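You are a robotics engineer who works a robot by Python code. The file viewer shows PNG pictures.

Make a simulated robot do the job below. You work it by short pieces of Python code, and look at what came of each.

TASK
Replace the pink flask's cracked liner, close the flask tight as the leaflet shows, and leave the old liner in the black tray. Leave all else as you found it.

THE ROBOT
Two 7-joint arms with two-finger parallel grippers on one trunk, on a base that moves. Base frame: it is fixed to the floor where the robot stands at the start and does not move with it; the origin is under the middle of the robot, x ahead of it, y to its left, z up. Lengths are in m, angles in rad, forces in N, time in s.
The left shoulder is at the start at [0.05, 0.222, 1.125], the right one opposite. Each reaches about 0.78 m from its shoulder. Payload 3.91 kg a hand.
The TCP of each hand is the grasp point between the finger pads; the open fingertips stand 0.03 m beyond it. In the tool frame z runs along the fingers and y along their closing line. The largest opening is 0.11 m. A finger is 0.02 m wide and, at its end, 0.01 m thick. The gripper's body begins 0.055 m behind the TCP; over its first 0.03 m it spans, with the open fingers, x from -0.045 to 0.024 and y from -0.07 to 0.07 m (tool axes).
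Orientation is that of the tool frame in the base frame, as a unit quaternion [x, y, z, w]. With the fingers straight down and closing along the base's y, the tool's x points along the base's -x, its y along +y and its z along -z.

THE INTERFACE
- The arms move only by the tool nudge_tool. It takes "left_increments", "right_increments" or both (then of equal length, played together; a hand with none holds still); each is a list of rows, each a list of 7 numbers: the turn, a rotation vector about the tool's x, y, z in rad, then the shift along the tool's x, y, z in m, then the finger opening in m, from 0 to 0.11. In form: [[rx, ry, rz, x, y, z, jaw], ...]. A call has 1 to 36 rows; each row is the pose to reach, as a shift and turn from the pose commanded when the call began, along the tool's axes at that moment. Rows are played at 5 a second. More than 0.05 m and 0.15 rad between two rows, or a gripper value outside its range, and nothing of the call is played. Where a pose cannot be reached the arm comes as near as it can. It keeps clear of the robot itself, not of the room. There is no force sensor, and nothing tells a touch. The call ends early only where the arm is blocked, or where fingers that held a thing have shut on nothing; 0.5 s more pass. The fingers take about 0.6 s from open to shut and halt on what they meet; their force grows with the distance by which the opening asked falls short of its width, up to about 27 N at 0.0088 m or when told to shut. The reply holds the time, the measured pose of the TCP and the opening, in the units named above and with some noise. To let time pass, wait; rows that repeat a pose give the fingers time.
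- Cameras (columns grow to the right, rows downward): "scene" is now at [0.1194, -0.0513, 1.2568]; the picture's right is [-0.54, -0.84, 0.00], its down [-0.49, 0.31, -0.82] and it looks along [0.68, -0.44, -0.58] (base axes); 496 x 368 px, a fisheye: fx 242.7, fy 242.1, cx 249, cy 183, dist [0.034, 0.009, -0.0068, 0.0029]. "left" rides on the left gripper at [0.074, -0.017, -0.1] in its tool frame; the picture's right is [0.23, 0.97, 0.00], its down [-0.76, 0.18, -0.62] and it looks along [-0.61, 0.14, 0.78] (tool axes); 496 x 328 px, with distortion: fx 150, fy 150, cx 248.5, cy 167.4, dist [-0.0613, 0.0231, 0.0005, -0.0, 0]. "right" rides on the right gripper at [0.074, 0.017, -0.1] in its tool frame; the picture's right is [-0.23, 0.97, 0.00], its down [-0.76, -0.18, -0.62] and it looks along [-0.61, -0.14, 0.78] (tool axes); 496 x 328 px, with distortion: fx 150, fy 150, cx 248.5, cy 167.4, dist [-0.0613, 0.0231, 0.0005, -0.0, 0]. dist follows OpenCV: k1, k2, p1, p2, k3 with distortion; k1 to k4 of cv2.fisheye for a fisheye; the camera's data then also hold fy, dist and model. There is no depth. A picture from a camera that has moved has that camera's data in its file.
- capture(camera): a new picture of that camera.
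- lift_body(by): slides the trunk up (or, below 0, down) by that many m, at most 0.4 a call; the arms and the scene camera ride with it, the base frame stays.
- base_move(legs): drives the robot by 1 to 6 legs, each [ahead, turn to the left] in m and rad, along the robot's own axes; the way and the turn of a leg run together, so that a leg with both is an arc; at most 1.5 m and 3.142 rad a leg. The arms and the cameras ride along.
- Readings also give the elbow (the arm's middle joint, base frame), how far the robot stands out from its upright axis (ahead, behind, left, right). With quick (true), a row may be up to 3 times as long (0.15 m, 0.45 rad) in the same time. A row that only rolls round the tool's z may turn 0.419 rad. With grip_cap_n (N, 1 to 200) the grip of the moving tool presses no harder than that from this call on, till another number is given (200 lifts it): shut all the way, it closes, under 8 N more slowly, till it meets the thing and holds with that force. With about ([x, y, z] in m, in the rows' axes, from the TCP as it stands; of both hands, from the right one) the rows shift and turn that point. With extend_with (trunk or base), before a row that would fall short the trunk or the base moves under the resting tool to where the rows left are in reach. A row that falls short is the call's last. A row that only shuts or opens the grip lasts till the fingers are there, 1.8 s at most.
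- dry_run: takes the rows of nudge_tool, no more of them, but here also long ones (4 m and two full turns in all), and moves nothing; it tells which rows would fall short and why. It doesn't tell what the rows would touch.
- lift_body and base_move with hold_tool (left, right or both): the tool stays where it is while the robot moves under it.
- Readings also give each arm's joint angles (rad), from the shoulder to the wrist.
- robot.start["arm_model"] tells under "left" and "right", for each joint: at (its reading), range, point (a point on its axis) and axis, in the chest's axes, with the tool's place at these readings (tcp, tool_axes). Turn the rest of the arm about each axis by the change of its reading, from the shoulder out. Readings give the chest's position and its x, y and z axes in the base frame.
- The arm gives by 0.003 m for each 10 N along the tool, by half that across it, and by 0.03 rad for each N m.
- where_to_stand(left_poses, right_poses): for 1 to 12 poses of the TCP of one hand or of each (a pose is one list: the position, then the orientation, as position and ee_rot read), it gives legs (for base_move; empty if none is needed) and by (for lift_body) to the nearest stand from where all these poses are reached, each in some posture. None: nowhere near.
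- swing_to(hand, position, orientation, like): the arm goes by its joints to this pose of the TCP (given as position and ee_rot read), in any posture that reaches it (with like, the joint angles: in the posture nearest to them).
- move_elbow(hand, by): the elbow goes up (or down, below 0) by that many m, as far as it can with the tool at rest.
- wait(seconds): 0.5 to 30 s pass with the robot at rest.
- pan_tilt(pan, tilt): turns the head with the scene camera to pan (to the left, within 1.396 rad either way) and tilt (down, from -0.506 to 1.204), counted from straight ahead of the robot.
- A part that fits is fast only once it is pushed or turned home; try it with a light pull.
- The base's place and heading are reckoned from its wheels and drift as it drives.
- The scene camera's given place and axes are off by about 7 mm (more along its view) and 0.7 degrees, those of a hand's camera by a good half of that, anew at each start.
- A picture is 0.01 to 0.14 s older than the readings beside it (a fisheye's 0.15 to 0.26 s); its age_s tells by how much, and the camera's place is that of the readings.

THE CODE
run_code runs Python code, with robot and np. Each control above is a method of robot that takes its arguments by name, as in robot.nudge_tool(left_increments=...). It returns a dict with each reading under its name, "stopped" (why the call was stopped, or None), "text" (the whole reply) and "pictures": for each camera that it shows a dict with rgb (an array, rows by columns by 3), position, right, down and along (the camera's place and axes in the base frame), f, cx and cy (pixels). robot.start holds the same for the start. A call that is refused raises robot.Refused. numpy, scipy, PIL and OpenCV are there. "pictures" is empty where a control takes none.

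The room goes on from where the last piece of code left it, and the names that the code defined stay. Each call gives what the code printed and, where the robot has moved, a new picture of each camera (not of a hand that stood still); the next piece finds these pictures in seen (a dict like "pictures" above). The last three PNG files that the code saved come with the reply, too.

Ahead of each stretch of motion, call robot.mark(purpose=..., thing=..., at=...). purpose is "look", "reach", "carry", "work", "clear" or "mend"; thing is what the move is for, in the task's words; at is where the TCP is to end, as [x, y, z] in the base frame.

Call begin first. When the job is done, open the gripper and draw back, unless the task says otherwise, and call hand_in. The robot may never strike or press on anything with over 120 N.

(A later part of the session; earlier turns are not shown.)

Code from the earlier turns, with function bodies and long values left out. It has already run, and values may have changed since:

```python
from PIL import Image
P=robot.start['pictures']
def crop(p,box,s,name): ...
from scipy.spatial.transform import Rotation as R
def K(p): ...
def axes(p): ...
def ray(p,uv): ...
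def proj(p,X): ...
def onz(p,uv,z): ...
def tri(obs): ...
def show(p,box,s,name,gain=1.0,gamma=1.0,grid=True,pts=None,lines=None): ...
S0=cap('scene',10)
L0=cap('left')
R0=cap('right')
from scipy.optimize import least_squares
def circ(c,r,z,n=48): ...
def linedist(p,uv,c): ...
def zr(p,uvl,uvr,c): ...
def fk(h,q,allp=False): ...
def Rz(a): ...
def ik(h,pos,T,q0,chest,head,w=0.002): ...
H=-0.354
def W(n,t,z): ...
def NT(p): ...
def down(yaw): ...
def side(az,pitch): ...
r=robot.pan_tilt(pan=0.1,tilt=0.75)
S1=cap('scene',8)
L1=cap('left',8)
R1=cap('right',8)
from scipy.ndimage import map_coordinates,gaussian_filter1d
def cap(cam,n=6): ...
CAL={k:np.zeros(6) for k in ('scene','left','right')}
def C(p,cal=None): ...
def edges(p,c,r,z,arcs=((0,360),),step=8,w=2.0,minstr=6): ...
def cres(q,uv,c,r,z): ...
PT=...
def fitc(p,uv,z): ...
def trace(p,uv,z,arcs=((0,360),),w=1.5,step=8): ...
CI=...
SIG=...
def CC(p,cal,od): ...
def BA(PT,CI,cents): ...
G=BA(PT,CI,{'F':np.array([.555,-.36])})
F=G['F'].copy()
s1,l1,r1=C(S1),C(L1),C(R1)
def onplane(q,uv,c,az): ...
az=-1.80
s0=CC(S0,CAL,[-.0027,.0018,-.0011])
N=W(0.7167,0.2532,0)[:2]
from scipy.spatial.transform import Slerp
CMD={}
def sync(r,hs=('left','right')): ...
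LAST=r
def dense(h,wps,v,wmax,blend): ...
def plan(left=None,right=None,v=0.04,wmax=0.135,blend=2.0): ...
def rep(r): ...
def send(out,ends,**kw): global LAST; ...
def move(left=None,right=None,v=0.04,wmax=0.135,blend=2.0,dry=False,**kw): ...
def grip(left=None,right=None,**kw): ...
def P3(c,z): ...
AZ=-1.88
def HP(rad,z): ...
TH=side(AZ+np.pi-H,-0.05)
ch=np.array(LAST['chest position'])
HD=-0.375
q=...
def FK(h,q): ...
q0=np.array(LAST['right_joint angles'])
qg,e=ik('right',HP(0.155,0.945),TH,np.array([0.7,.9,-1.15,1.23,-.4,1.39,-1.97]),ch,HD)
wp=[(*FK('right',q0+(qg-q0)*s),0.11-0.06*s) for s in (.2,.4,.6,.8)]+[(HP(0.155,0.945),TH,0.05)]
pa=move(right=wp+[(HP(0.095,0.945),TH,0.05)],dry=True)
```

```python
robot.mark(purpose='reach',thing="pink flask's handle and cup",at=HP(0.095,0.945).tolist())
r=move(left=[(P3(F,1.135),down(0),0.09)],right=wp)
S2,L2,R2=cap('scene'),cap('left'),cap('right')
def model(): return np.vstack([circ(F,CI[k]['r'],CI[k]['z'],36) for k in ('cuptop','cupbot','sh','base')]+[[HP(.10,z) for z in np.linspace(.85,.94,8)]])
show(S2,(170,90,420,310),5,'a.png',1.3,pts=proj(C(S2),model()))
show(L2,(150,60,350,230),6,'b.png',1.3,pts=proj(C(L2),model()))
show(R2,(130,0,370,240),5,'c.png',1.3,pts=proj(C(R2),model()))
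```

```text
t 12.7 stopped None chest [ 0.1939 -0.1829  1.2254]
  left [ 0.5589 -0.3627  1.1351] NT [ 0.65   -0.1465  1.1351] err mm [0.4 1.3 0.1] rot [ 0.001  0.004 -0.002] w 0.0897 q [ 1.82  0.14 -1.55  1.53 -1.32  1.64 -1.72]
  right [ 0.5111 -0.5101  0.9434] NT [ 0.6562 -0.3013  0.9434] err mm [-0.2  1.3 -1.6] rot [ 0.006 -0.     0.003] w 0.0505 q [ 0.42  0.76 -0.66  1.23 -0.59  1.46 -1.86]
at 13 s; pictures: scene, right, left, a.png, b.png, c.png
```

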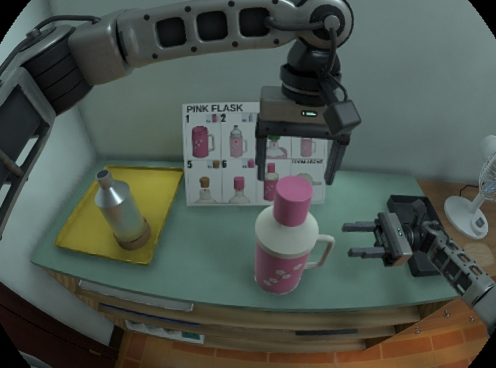

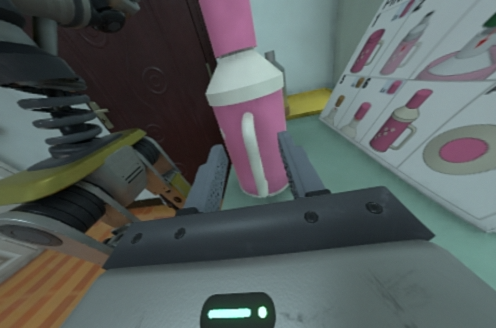

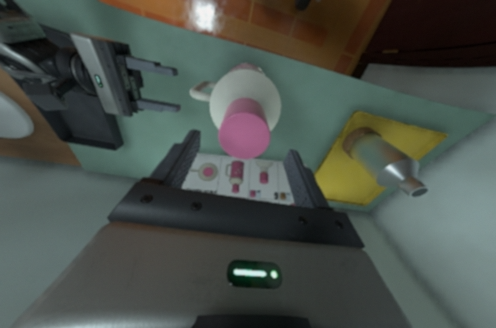

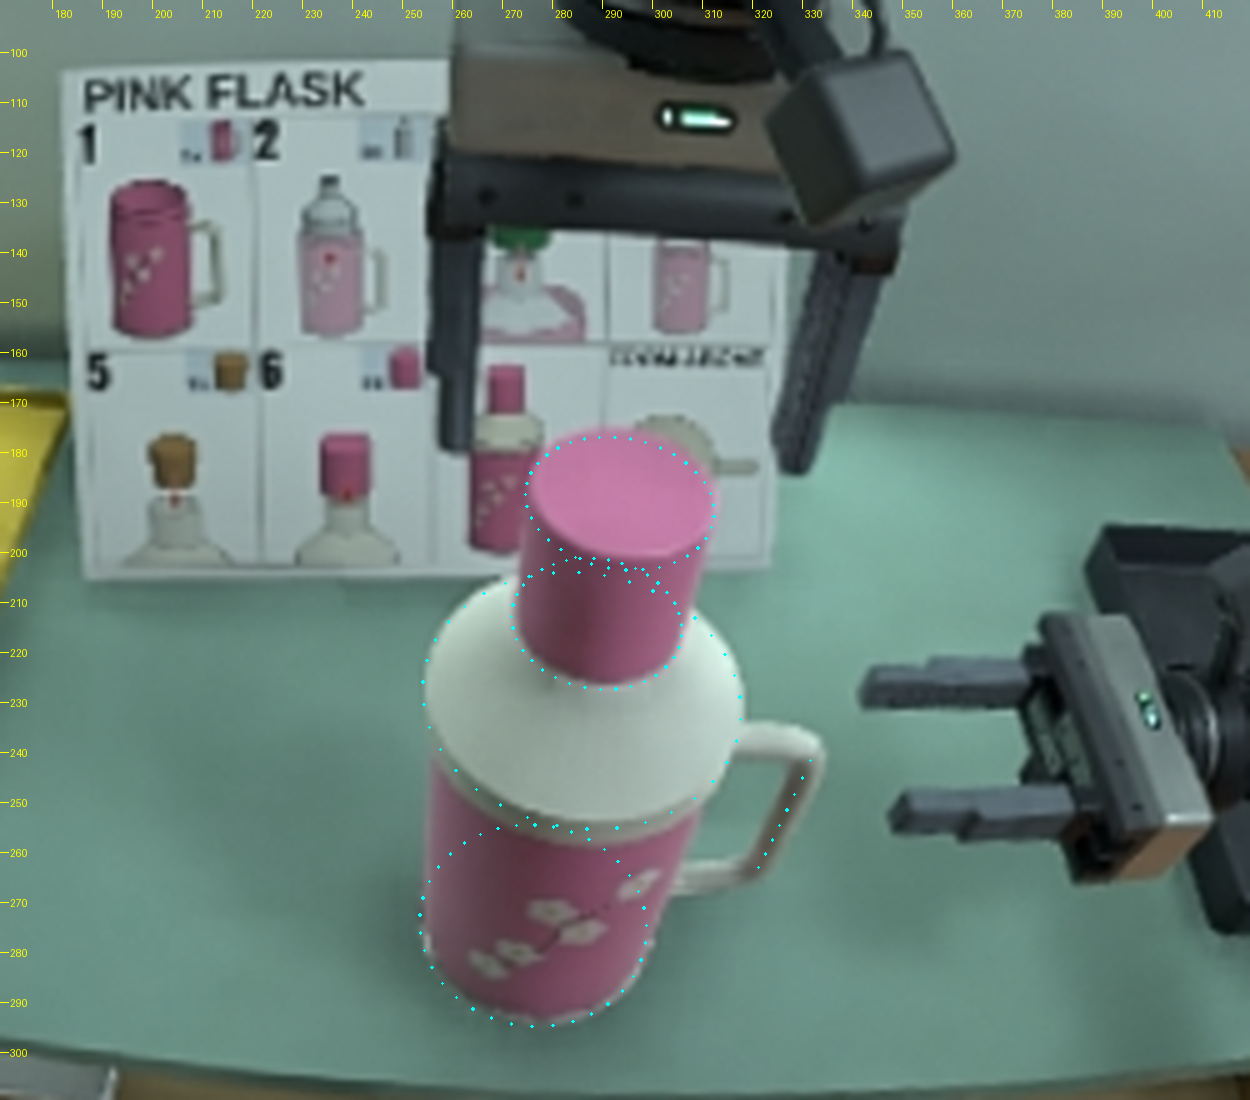

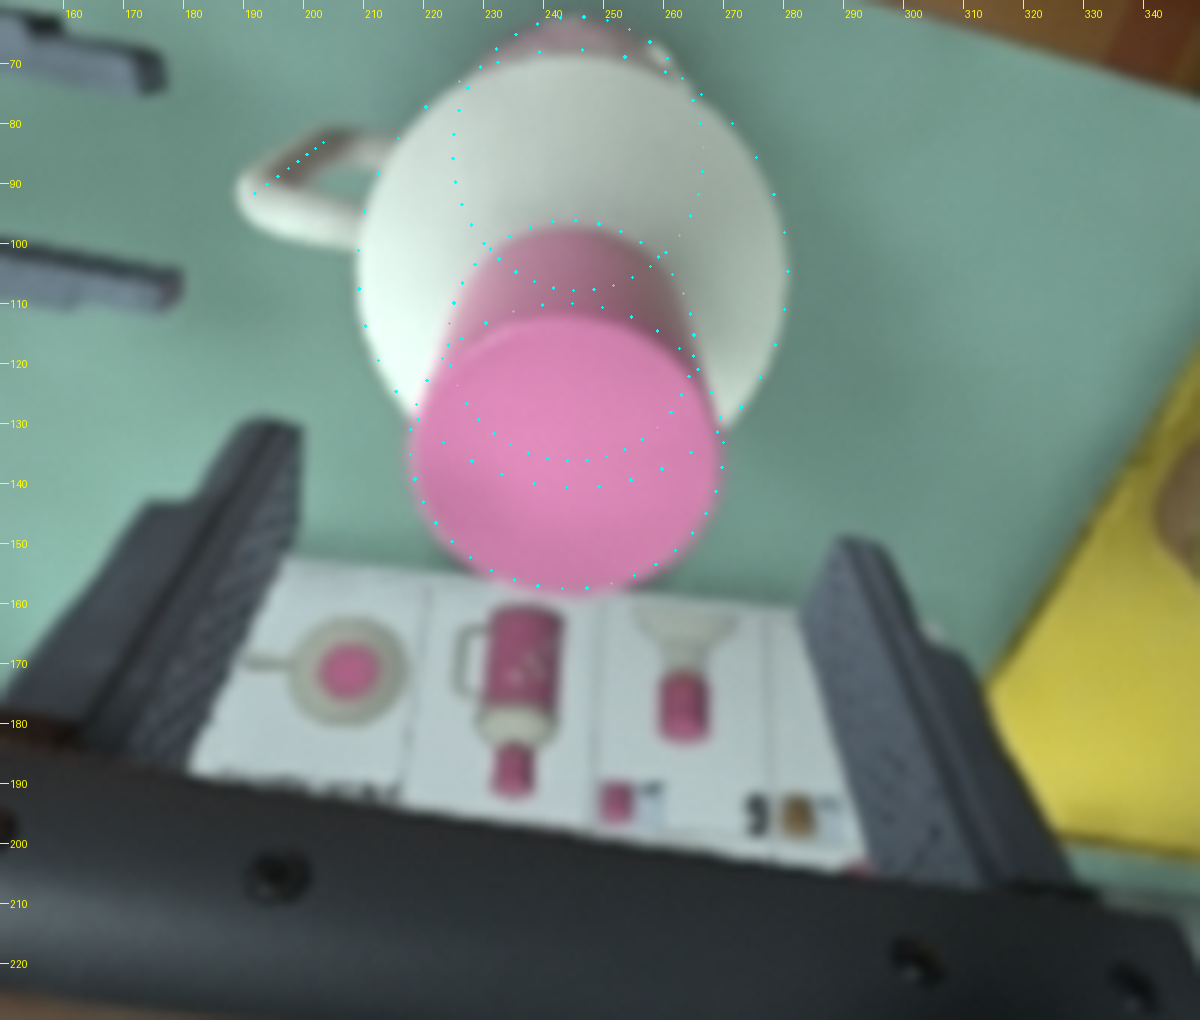

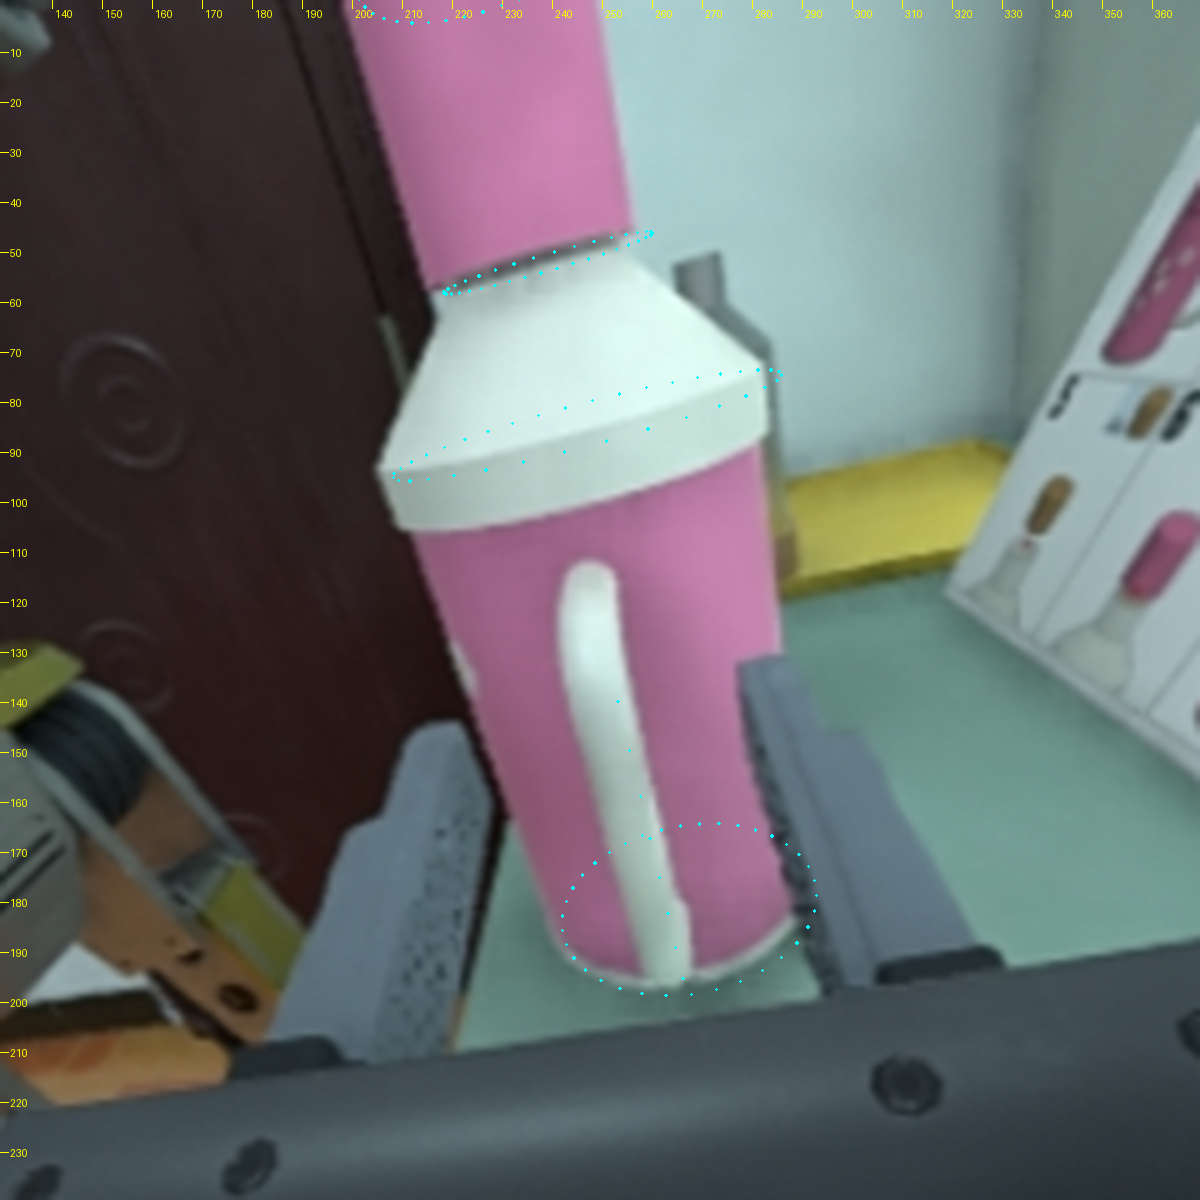

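```python
def cres(q,uv,c,r,z,n=120):
    a=proj(q,circ(c,r,z,n));a=np.nan_to_num(a,nan=1e4);b=np.roll(a,-1,0);m=(a+b)/2
    i=np.argmin(((uv[:,None]-m[None])**2).sum(2),1);t=b[i]-a[i];t/=np.linalg.norm(t,axis=1,keepdims=True)+1e-12;e=uv-a[i]
    return e[:,0]*t[:,1]-e[:,1]*t[:,0]
def sres(q,uv,c,r):
    d=ray(q,np.array(uv,float));h=d[:,:2]/np.linalg.norm(d[:,:2],axis=1,keepdims=True);v=c-q['position'][:2]
    return (abs(h[:,0]*v[1]-h[:,1]*v[0])-r)/np.linalg.norm(v)*np.linalg.norm(d[:,:2],axis=1)*q['f']
def snap(p,a,b,n=6,w=2):
    a=np.array(a,float);b=np.array(b,float);t=(b-a)/np.linalg.norm(b-a);nr=np.array([t[1],-t[0]]);out=[]
    for u in np.linspace(0,1,n):
        s=np.arange(-w-.5,w+.51,.1);xy=a+(b-a)*u+s[:,None]*nr
        v=np.stack([map_coordinates(p['rgb'][...,k],xy[:,::-1].T,order=1) for k in range(3)],1)
        g=np.linalg.norm(gaussian_filter1d(v,4,axis=0,order=1,mode='nearest'),axis=1);out.append(xy[np.argmax(g)])
    return np.array(out)
CI['cuptop']['o']+=[(L2,trace(L2,[(217.7,135),(244,112),(269.5,137),(244,159)],1.089))]
CI['sh']['o']+=[(L2,trace(L2,[(208.8,104),(217,128),(280.5,105),(271,129),(244,68.7)],.991,((-125,125),))),(R2,np.vstack([snap(R2,(222,91),(245,85.3),5),snap(R2,(255,82.5),(274,76.5),4)]))]
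CI['cupbot']['o']+=[(L2,trace(L2,[(227,108),(233,100),(245,96.8),(257,101),(263,110)],1.029,((-60,60),))),(R2,snap(R2,(220,54.5),(248,47),6))]
CI['base']['o']+=[(R2,np.array([(241.5,188.5),(247,194),(254,196.3),(272,195.2),(281,191.3),(287,186.5)]))]
SIL=[('cuptop',R2,np.vstack([snap(R2,(199.3,5),(214,53),8),snap(R2,(250,5),(255.5,42),8)])),('sh',R2,np.vstack([snap(R2,(205.5,95),(208,102),3),snap(R2,(282,76),(283,83),3)]))]
PT['mouth']=PT['mouth'][:2]+[(R2,(268.7,51))]
show(L2,(385,165,440,210),12,'a.png',1.3)
MNT={h:(np.array([.074,s*.017,-.1]),R.from_quat(robot.start[h+'_ee_rot']).as_matrix().T@axes(P[h])) for h,s in(('left',-1),('right',1))}
def toolof(p):
    o,A=MNT[p['cam']];T=R.from_matrix(axes(p)@A.T).as_matrix();return p['position']-T@o,T
print(toolof(L2)[0],toolof(R2)[0],[robot.capture(camera='left')['pictures']['left']['position'] for i in range(3)])
for p,w,a,b in[(L2,.0897,(199.5,130.3),(289.3,149)),(L0,.11,(189,129.5),(296.5,152)),(R2,.0505,(221.5,143.7),(277,131.8)),(R0,.11,(192.5,150.7),(310.5,125.5))]:
    o,T=toolof(p)
    for q in(p,C(p)):
        res=[]
        for uv in(a,b):
            d=T.T@ray(q,uv);c0=T.T@(q['position']-o);res.append(c0+d*(.03-c0[2])/d[2])
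        print(p['cam'],w,np.mean(res,0),res[1]-res[0])
```

```text
[ 0.5596 -0.3623  1.1346] [ 0.5114 -0.5112  0.9449] [array([ 0.4847, -0.353 ,  1.2349]), array([ 0.4847, -0.353 ,  1.2349]), array([ 0.4847, -0.353 ,  1.2349])]
left 0.0897 [ 0.0059 -0.0034  0.03  ] [-0.0001  0.0895  0.    ]
left 0.0897 [ 0.0072 -0.0007  0.03  ] [-0.0002  0.0931  0.    ]
left 0.11 [ 0.0045 -0.0038  0.03  ] [-0.0004  0.1078  0.    ]
left 0.11 [ 0.0057 -0.0012  0.03  ] [-0.0005  0.1122  0.    ]
right 0.0505 [0.0086 0.0018 0.03  ] [0.0002 0.0548 0.    ]
right 0.0505 [ 0.0078 -0.0019  0.03  ] [0.0002 0.0531 0.    ]
right 0.11 [0.008  0.0014 0.03  ] [0.0005 0.1175 0.    ]
right 0.11 [ 0.0072 -0.0024  0.03  ] [0.0005 0.1138 0.    ]
at 13 s; pictures: a.png
```

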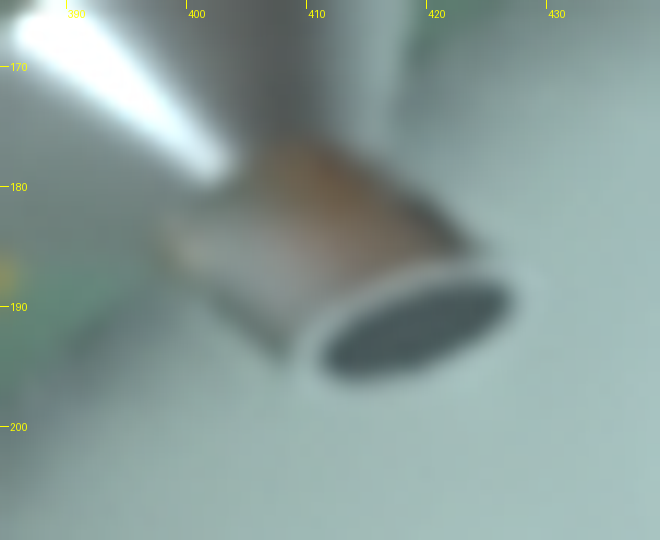

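```python
PT['mouth']+=[(L2,(419.2,192))]
FING=[(L2,.0897,(199.5,130.3),(289.3,149)),(L0,.11,(189,129.5),(296.5,152)),(R2,.0505,(221.5,143.7),(277,131.8)),(R0,.11,(192.5,150.7),(310.5,125.5))]
def BA(PT,CI,cents):
    pk=list(PT);ck=list(CI);gk=list(cents)
    pics={id(p):p for o in list(PT.values())+[c['o'] for c in CI.values()] for p,_ in o};ids=list(pics)
    x0=np.r_[np.concatenate([CAL[k] for k in SIG]),np.zeros(3),np.concatenate([cents[g] for g in gk]),np.concatenate([tri([(C(p),uv) for p,uv in PT[k]])[0] for k in pk]),np.concatenate([[CI[k]['r'],CI[k]['z']] for k in ck]),.007,.03,.001,np.zeros(6*len(ids))]
    i1=21+2*len(gk);i2=i1+3*len(pk);i3=i2+2*len(ck);i4=i3+3
    TO=[toolof(f[0]) for f in FING]
    def f(x,v=False):
        cal={k:x[6*i:6*i+6] for i,k in enumerate(SIG)};od=x[18:21];cache={}
        def Q(p):
            if id(p) not in cache:
                j=i4+6*ids.index(id(p));cache[id(p)]=CC(p,{p['cam']:cal[p['cam']]+x[j:j+6]},od)
            return cache[id(p)]
        res=[cal[k]/SIG[k] for k in SIG]+[od/[.01,.01,.02],(x[i3:i4]-[.007,.03,.001])/[.002,.001,.001],(x[i4:].reshape(-1,6)/np.r_[[.0006]*3,[.0015]*3]).ravel()]
        for (p,w,a,b),(o,T) in zip(FING,TO):
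            xf,zf,dw=x[i3:i4];res.append((proj(C(p,cal),[o+T@[xf,-w/2-dw,zf],o+T@[xf,w/2+dw,zf]])-[a,b]).ravel()/.7)
        for i,k in enumerate(pk):
            X=x[i1+3*i:i1+3*i+3];e=[(proj(Q(p),X)-uv)/.5 for p,uv in PT[k]];res+=e
            if v:print(k,NT(X),round(np.abs(e).max()*.5,2))
        for i,k in enumerate(ck):
            r,z=x[i2+2*i:i2+2*i+2];j=21+2*gk.index(CI[k].get('g','F'));c=x[j:j+2]
            e=[cres(Q(p),uv,c,r,z,72) for p,uv in CI[k]['o'] if len(uv)]+[sres(Q(p),uv,c,r) for kk,p,uv in SIL if kk==k];res+=[a/.7 for a in e]
            if v:print(k,round(r,4),round(z,4),[float(round(np.sqrt((a**2).mean()),2)) for a in e]);CI[k]['r']=r;CI[k]['z']=z
        return np.concatenate(res)
    s=least_squares(f,x0,loss='soft_l1',f_scale=2,x_scale=.001,max_nfev=12);f(s.x,True)
    sd=np.sqrt(np.diag(np.linalg.pinv(s.jac.T@s.jac)))
    for i,k in enumerate(SIG):CAL[k]=s.x[6*i:6*i+6];print(k,CAL[k],sd[6*i:6*i+6])
    print('odo',s.x[18:21],'finger',s.x[i3:i4])
    out={g:s.x[21+2*i:23+2*i] for i,g in enumerate(gk)};print(out,sd[21:i1]);return out
G=BA(PT,CI,{'F':F});F=G['F'].copy()
for uv in [(247.5,130),(253.2,155),(259.5,183)]:
    q=C(R2);d=ray(q,uv);ts=np.linspace(.05,.3,2000);X=q['position']+ts[:,None]*d;rr=np.linalg.norm(X[:,:2]-F,axis=1);i=np.argmax(rr<.10);v=X[i,:2]-F;print(X[i],np.arctan2(v[1],v[0]))
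```

```text
f5 [ 0.5995 -0.1741  0.9285] 0.67
f3 [ 0.5935 -0.1567  0.8982] 0.27
f4 [ 0.5931 -0.1426  0.9161] 0.39
f2 [ 0.594  -0.1329  0.8746] 0.24
mouth [0.7158 0.2549 1.0326] 0.32
rc [ 0.5643 -0.7103  0.7983] 0.29
lc [0.5551 0.5874 0.798 ] 0.32
cup6 [ 0.8959 -0.0284  0.8615] 0.21
cork5 [0.8881 0.0726 0.8654] 0.31
cuptop 0.0289 1.0892 [0.25, 0.29, 0.16, 0.21, 0.26, 0.32]
sh 0.0584 0.9911 [0.19, 0.2, 0.21, 0.19, 0.16, 0.15, 0.17]
cupbot 0.0289 1.0292 [0.2, 0.18, 0.17, 0.14, 0.25, 0.17]
base 0.0562 0.8 [0.38, 0.16, 0.36]
scene [ 0.0003 -0.0002  0.0032  0.0062  0.0024 -0.0064] [0.0012 0.0013 0.0017 0.0024 0.0026 0.0023]
left [ 0.0038 -0.0018 -0.0074 -0.007   0.0029  0.0001] [0.0005 0.0007 0.0012 0.0026 0.0021 0.0021]
right [-0.0014 -0.0014  0.0052 -0.0024 -0.0013  0.    ] [0.0005 0.0007 0.0012 0.0022 0.0021 0.0021]
odo [-0.0018  0.0014 -0.001 ] finger [0.0085 0.0301 0.0014]
{'F': array([ 0.5566, -0.3622])} [0.0007 0.0005]
[ 0.5266 -0.4576  0.9532] -1.8754051198078276
[ 0.526  -0.4574  0.9212] -1.88169060570088
[ 0.5251 -0.4571  0.8758] -1.8912265935933918
at 13 s; pictures: none, as the robot has not moved
```

```python
ZT=0.799;AZ=-1.878
r=move(left=[(P3(F,1.068)-W(.0004,.0008,0),down(0),0.078)],right=[(HP(0.097,0.946),TH,0.03)],v=0.025)
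r=grip(left=0.045,right=0.0)
S3,L3,R3=cap('scene'),cap('left'),cap('right')
def tri3(ps,name='a.png',pts=None,boxes=((210,130,380,300),(160,50,330,220),(160,0,330,170)),s=4):
    ims=[]
    for p,b in zip(ps,boxes):
        show(p,b,s,'/tmp/t.png',1.3,pts=None if pts is None else proj(C(p),pts));ims.append(Image.open('/tmp/t.png').copy())
    im=Image.new('RGB',(sum(i.width for i in ims),max(i.height for i in ims)));x=0
    for i in ims: im.paste(i,(x,0));x+=i.width
    im.save(name)
tri3((S3,L3,R3),pts=model())
```

```text
t 14.1 stopped None chest [ 0.1938 -0.183   1.2254]
  left [ 0.5557 -0.3629  1.0675] NT [ 0.647  -0.1478  1.0675] err mm [-0.2 -0.1 -0.5] rot [ 0.003  0.005 -0.002] w 0.0791 q [ 1.71  0.15 -1.63  1.59 -1.43  1.53 -1.69]
  right [ 0.5256 -0.453   0.9464] NT [ 0.65   -0.2427  0.9464] err mm [-2.1  1.   0.4] rot [0.005 0.002 0.001] w 0.0312 q [ 0.4   0.7  -0.69  1.36 -0.64  1.3  -1.82]
t 14.6 stopped None chest [ 0.1938 -0.1829  1.2254]
  left [ 0.5558 -0.3627  1.0675] NT [ 0.6471 -0.1475  1.0675] err mm [-0.2  0.1 -0.5] rot [ 0.001  0.004 -0.002] w 0.0577 q [ 1.71  0.15 -1.63  1.59 -1.43  1.53 -1.69]
  right [ 0.5256 -0.4531  0.9465] NT [ 0.6501 -0.2428  0.9465] err mm [-2.1  0.9  0.5] rot [ 0.007  0.002 -0.001] w 0.014 q [ 0.4   0.7  -0.69  1.36 -0.64  1.29 -1.82]
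at 15 s; pictures: scene, right, left, t.png
```

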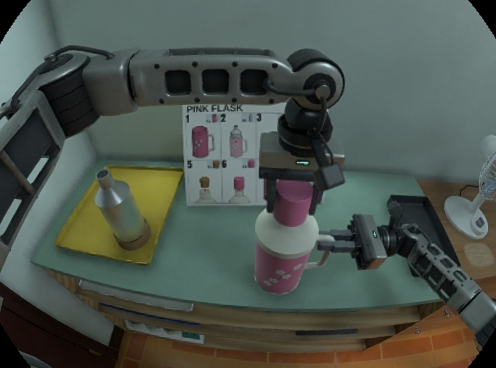

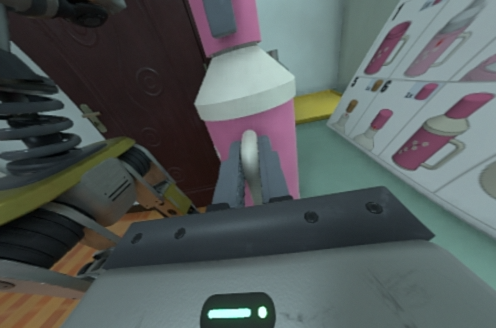

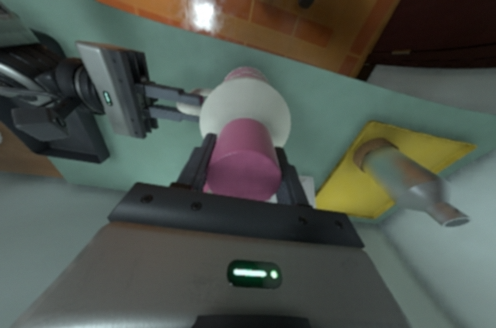

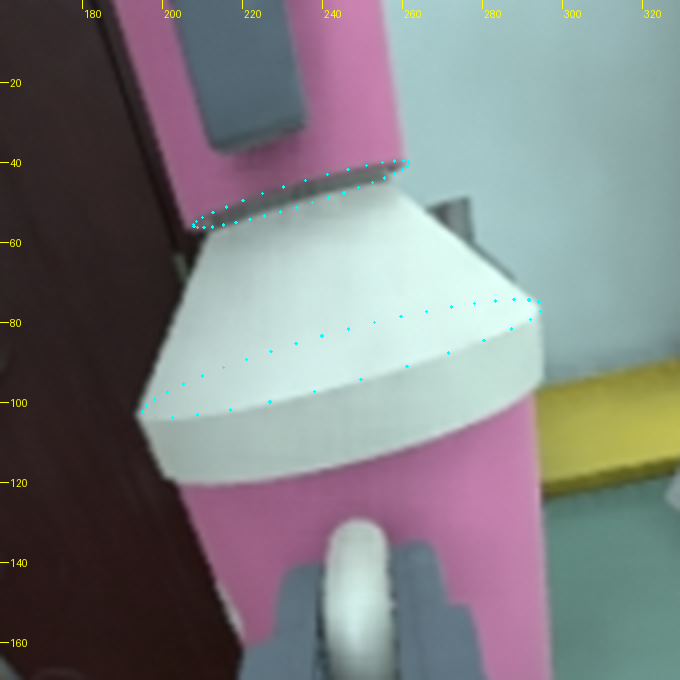

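```python
import io
def tile(p,b,s,pts=None,gain=1.3):
    buf=io.BytesIO();buf.name='x.bmp';show(p,b,s,buf,gain,pts=None if pts is None else proj(C(p),pts));buf.seek(0);return Image.open(buf).copy()
def tri3(ps,name='a.png',pts=None,boxes=((230,140,350,300),(180,60,300,220),(180,0,300,160)),s=4):
    ims=[tile(p,b,s,pts) for p,b in zip(ps,boxes)]
    im=Image.new('RGB',(sum(i.width for i in ims),max(i.height for i in ims)));x=0
    for i in ims: im.paste(i,(x,0));x+=i.width
    im.save(name)
def look(pts=None,**kw):
    ps=(cap('scene',4),cap('left',4),cap('right',4));tri3(ps,pts=pts,**kw);return ps
robot.mark(purpose='work',thing="pink flask's cup",at=P3(F,1.075).tolist())
FC=CMD['left'][0][:2].copy()
r=move(left=[(P3(FC,1.075),down(0.2))],v=0.004)
V=look(model())
```

```text
t 15.7 stopped None chest [ 0.1942 -0.1831  1.2254]
  left [ 0.5566 -0.3639  1.0706] NT [ 0.6482 -0.1484  1.0706] err mm [ 1.  -0.7 -4.4] rot [ 0.007  0.006 -0.012] w 0.0577 q [ 1.73  0.14 -1.63  1.58 -1.41  1.54 -1.5 ]
  right [ 0.5277 -0.453   0.95  ] NT [ 0.652 -0.242  0.95 ] err mm [-0.2  1.8  4. ] rot [0.015 0.    0.006] w 0.014 q [ 0.4   0.7  -0.69  1.36 -0.63  1.3  -1.82]
at 16 s; pictures: scene, left, a.png
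```

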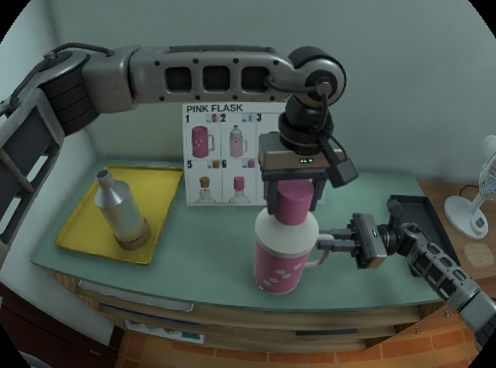

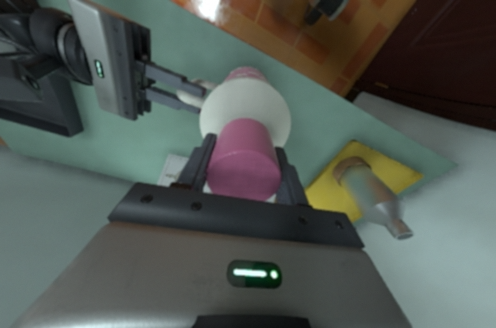

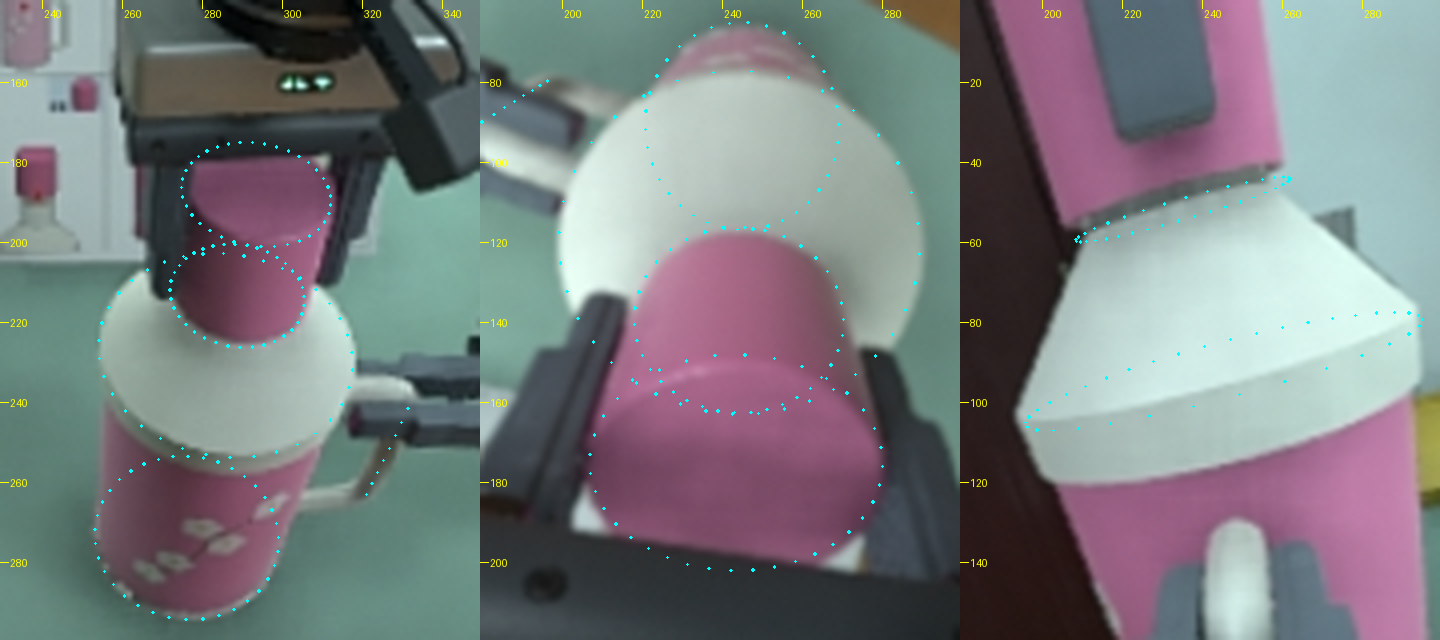

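```python
def diffim(a,b,box,s,name,k=6):
    d=dict(a);x=a['rgb'];y=b['rgb']*x.mean((0,1))/b['rgb'].mean((0,1));d['rgb']=np.clip(128+k*(y-x),0,255);show(d,box,s,name)
R4=cap('right',10)
diffim(R3,R4,(180,0,310,150),7,'a.png')
for nm,a,b in [('cup',(220,49.5),(250,41.5)),('skirt',(225,119),(270,108.5)),('cone',(225,100),(270,88))]:
    print(nm,(snap(R4,a,b,20)-snap(R3,a,b,20)).mean(0))
print('base',(snap(V[0],(270,293),(286,293),10)-snap(S3,(270,293),(286,293),10)).mean(0))
show(R4,(180,0,310,150),7,'b.png',1.1,1.5)
```

```text
cup [-0.067  -0.2512]
skirt [-0.025  -0.1071]
cone [-0.0167 -0.0628]
base [0.   0.71]
at 16 s; pictures: a.png, b.png
```

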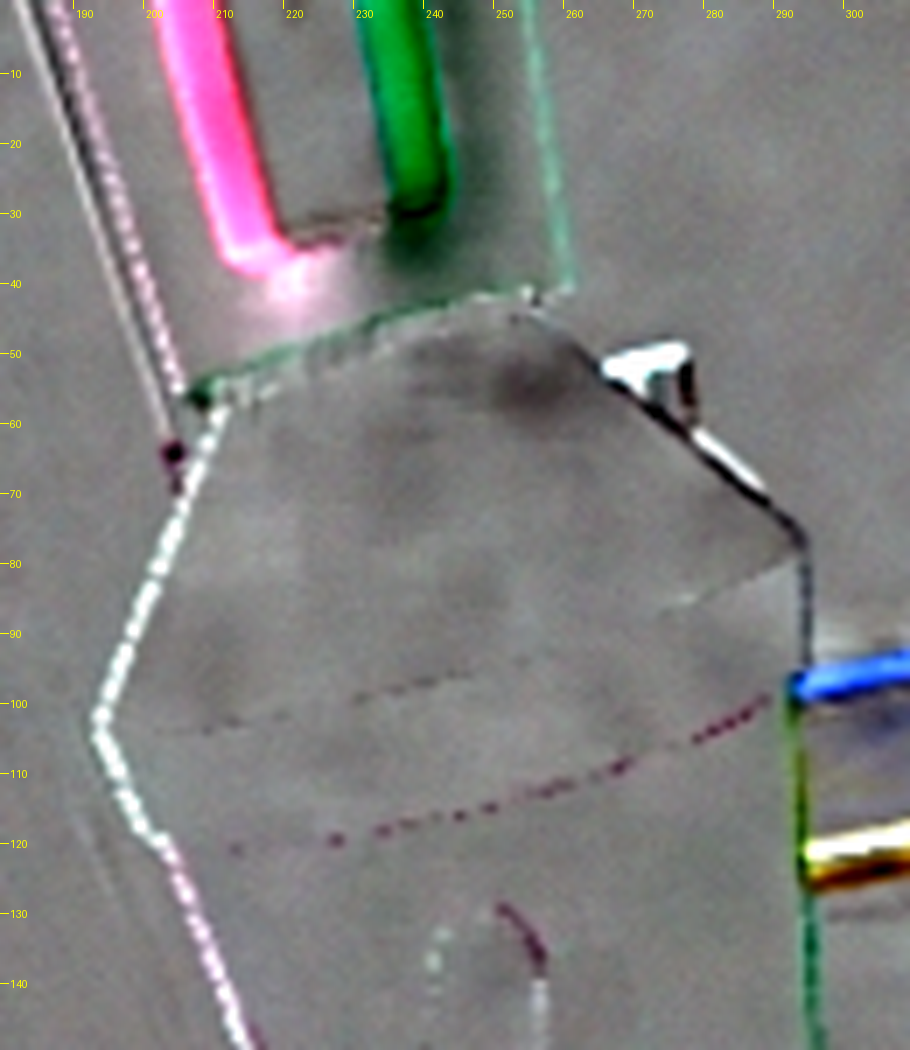

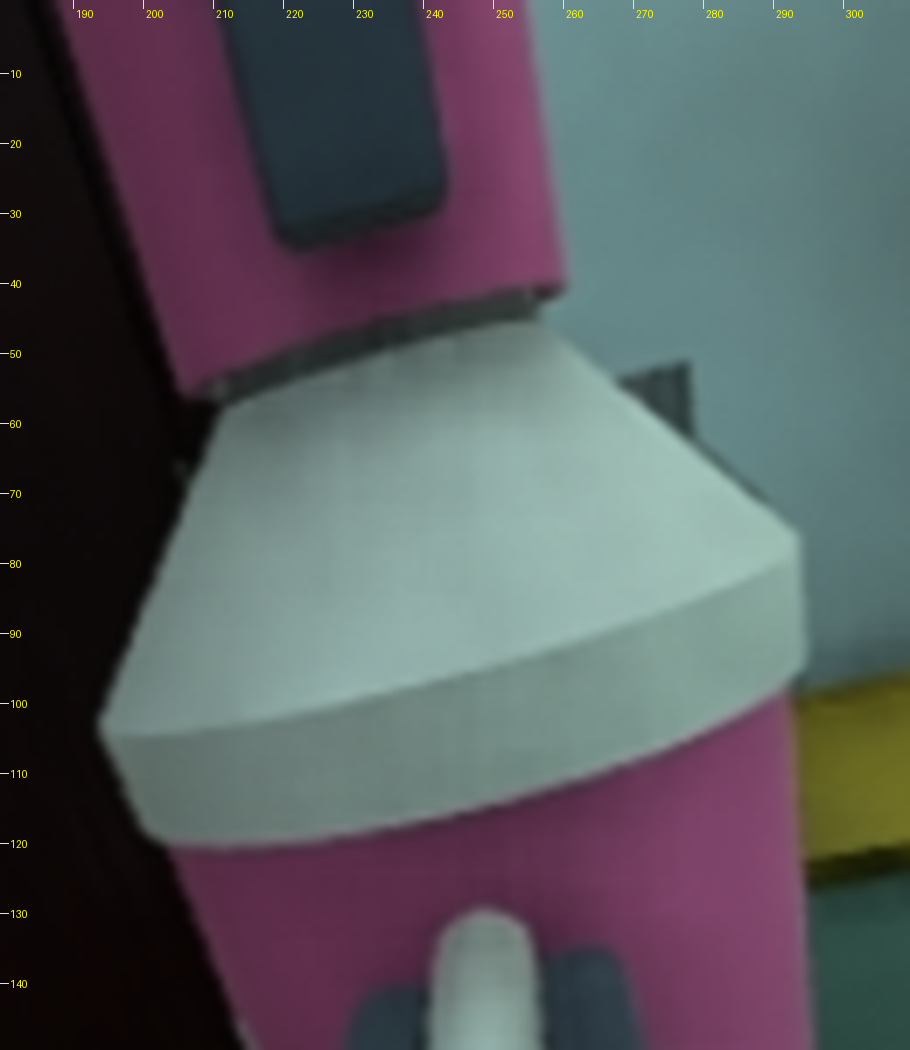

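```python
from scipy.ndimage import gaussian_filter
def hp(p,s1=1.2,s2=6,k=30):
    g=p['rgb'].mean(2);d=dict(p);a=gaussian_filter(g,s1);b=gaussian_filter(g,s2);d['rgb']=np.repeat(np.clip(100+k*100*(a-b)/(b+5),0,255)[...,None],3,2);return d
tri3((hp(R3),hp(R4)),boxes=((185,10,305,170),)*2,s=6)
tri3((hp(L3),hp(V[1])),'b.png',boxes=((185,60,305,210),)*2,s=6)
```

```text
at 16 s; pictures: a.png, b.png
```

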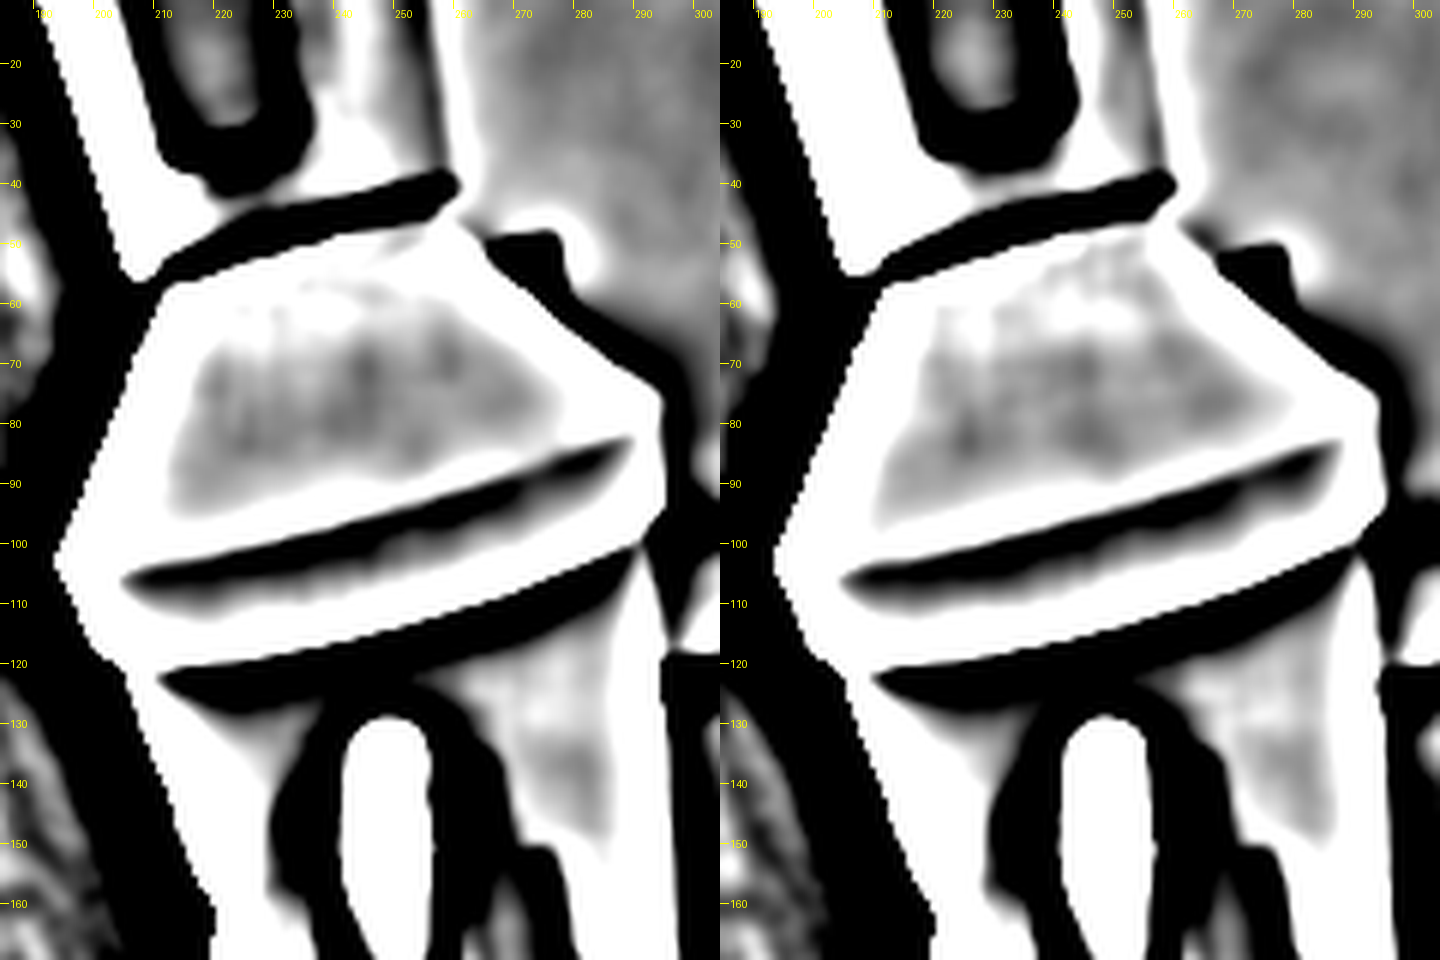

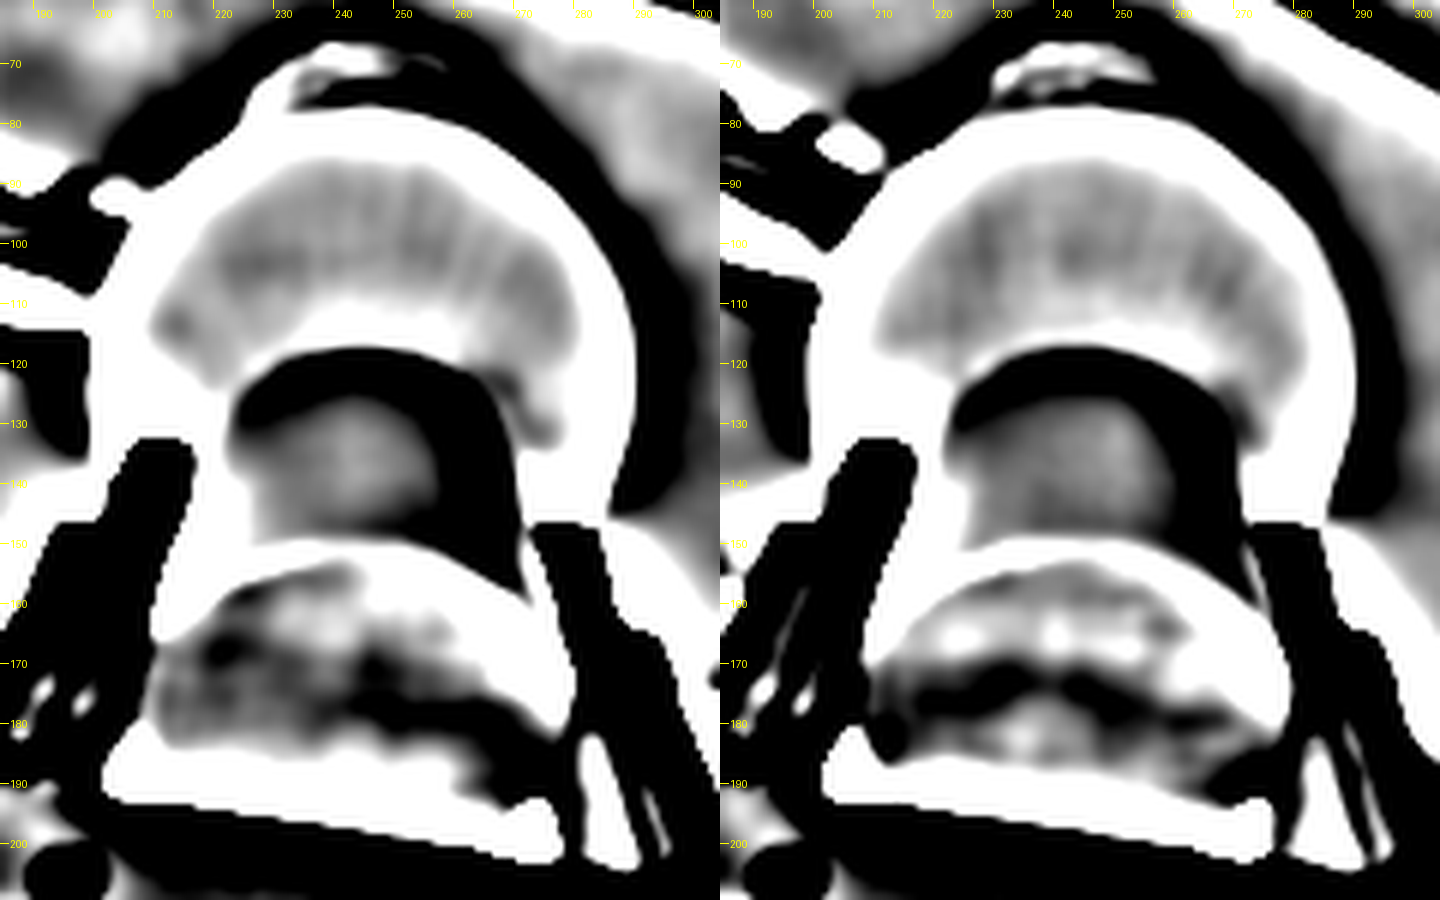

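```python
HR=CMD['right'][0].copy()
r=move(left=[(P3(FC,1.074),down(1.5))],right=[(HR-[0,0,.002],)],v=0.004)
V=look(model())
def rise(Rn,Ro=R3):
    for nm,a,b in [('cup',(220,49),(250,41)),('skirt',(225,118.5),(270,108)),('cone',(225,99.5),(270,87.5))]:
        print(nm,(snap(Rn,a,b,20,w=2.5)-snap(Ro,a,b,20,w=2.5)).mean(0))
rise(V[2])
```

```text
t 18.4 stopped None chest [ 0.1941 -0.1831  1.2258]
  left [ 0.5553 -0.3643  1.0686] NT [ 0.6472 -0.1492  1.0686] err mm [-0.1 -1.6 -5.4] rot [ 0.007 -0.     0.004] w 0.0577 q [ 1.78  0.14 -1.7   1.59 -1.36  1.47 -0.19]
  right [ 0.5266 -0.4544  0.9466] NT [ 0.6515 -0.2437  0.9466] err mm [-0.7  0.1  2.6] rot [ 0.015 -0.001  0.002] w 0.014 q [ 0.4   0.7  -0.69  1.36 -0.63  1.3  -1.83]
cup [-0.4251 -1.5943]
skirt [-0.025  -0.1071]
cone [-0.018  -0.0676]
at 18 s; pictures: scene, left, a.png
```

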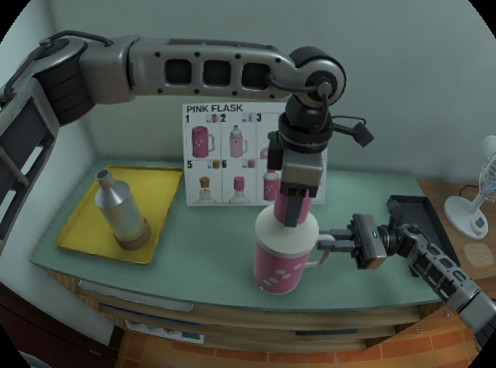

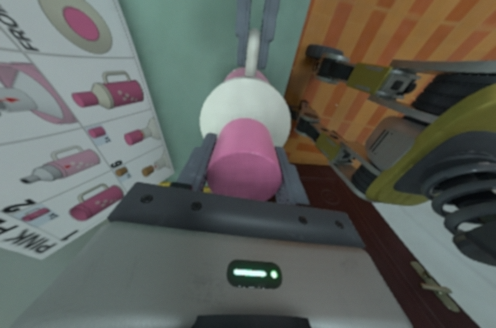

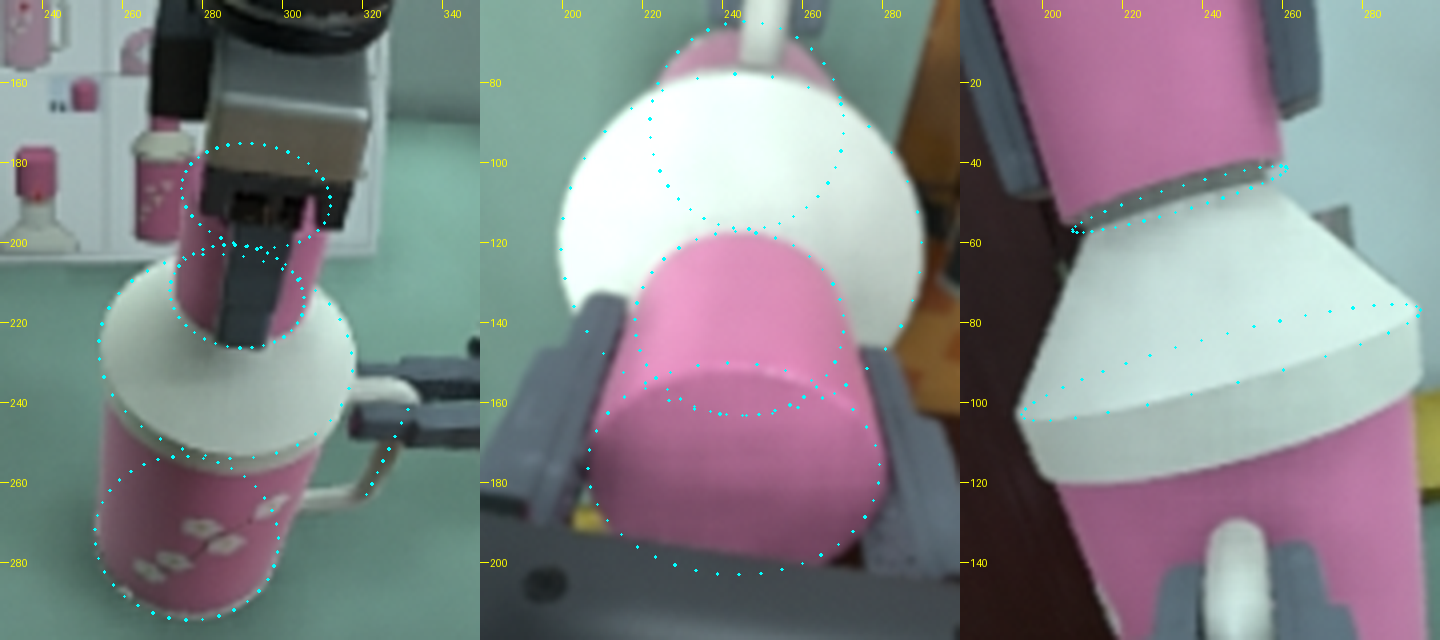

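```python
def spiral(c,y0,y1,z0,z1,j0=None,j1=None,c1=None):
    n=max(1,int(np.ceil(abs(y1-y0)/1.0)));c=np.array(c);c1=c if c1 is None else np.array(c1)
    return [(P3(c+(c1-c)*s,z0+(z1-z0)*s),down(y0+(y1-y0)*s),None if j0 is None else j0+(j1-j0)*s) for s in np.linspace(0,1,n+1)[1:]]
r=move(left=spiral(FC,1.5,4.55,1.074,1.074),wmax=0.38,blend=1.0)
V=look(model())
```

```text
t 20.8 stopped None chest [ 0.1947 -0.184   1.2249]
  left [ 0.5557 -0.3627  1.0716] NT [ 0.647  -0.1476  1.0716] err mm [-0.3  0.1 -2.4] rot [0.007 0.005 0.002] w 0.0577 q [ 2.02  0.08 -1.97  1.59 -1.1   1.24  2.77]
  right [ 0.5264 -0.454   0.9466] NT [ 0.6511 -0.2434  0.9466] err mm [-1.   0.4  2.6] rot [ 0.007  0.001 -0.   ] w 0.014 q [ 0.4   0.7  -0.69  1.36 -0.64  1.3  -1.82]
at 21 s; pictures: scene, left, a.png
```

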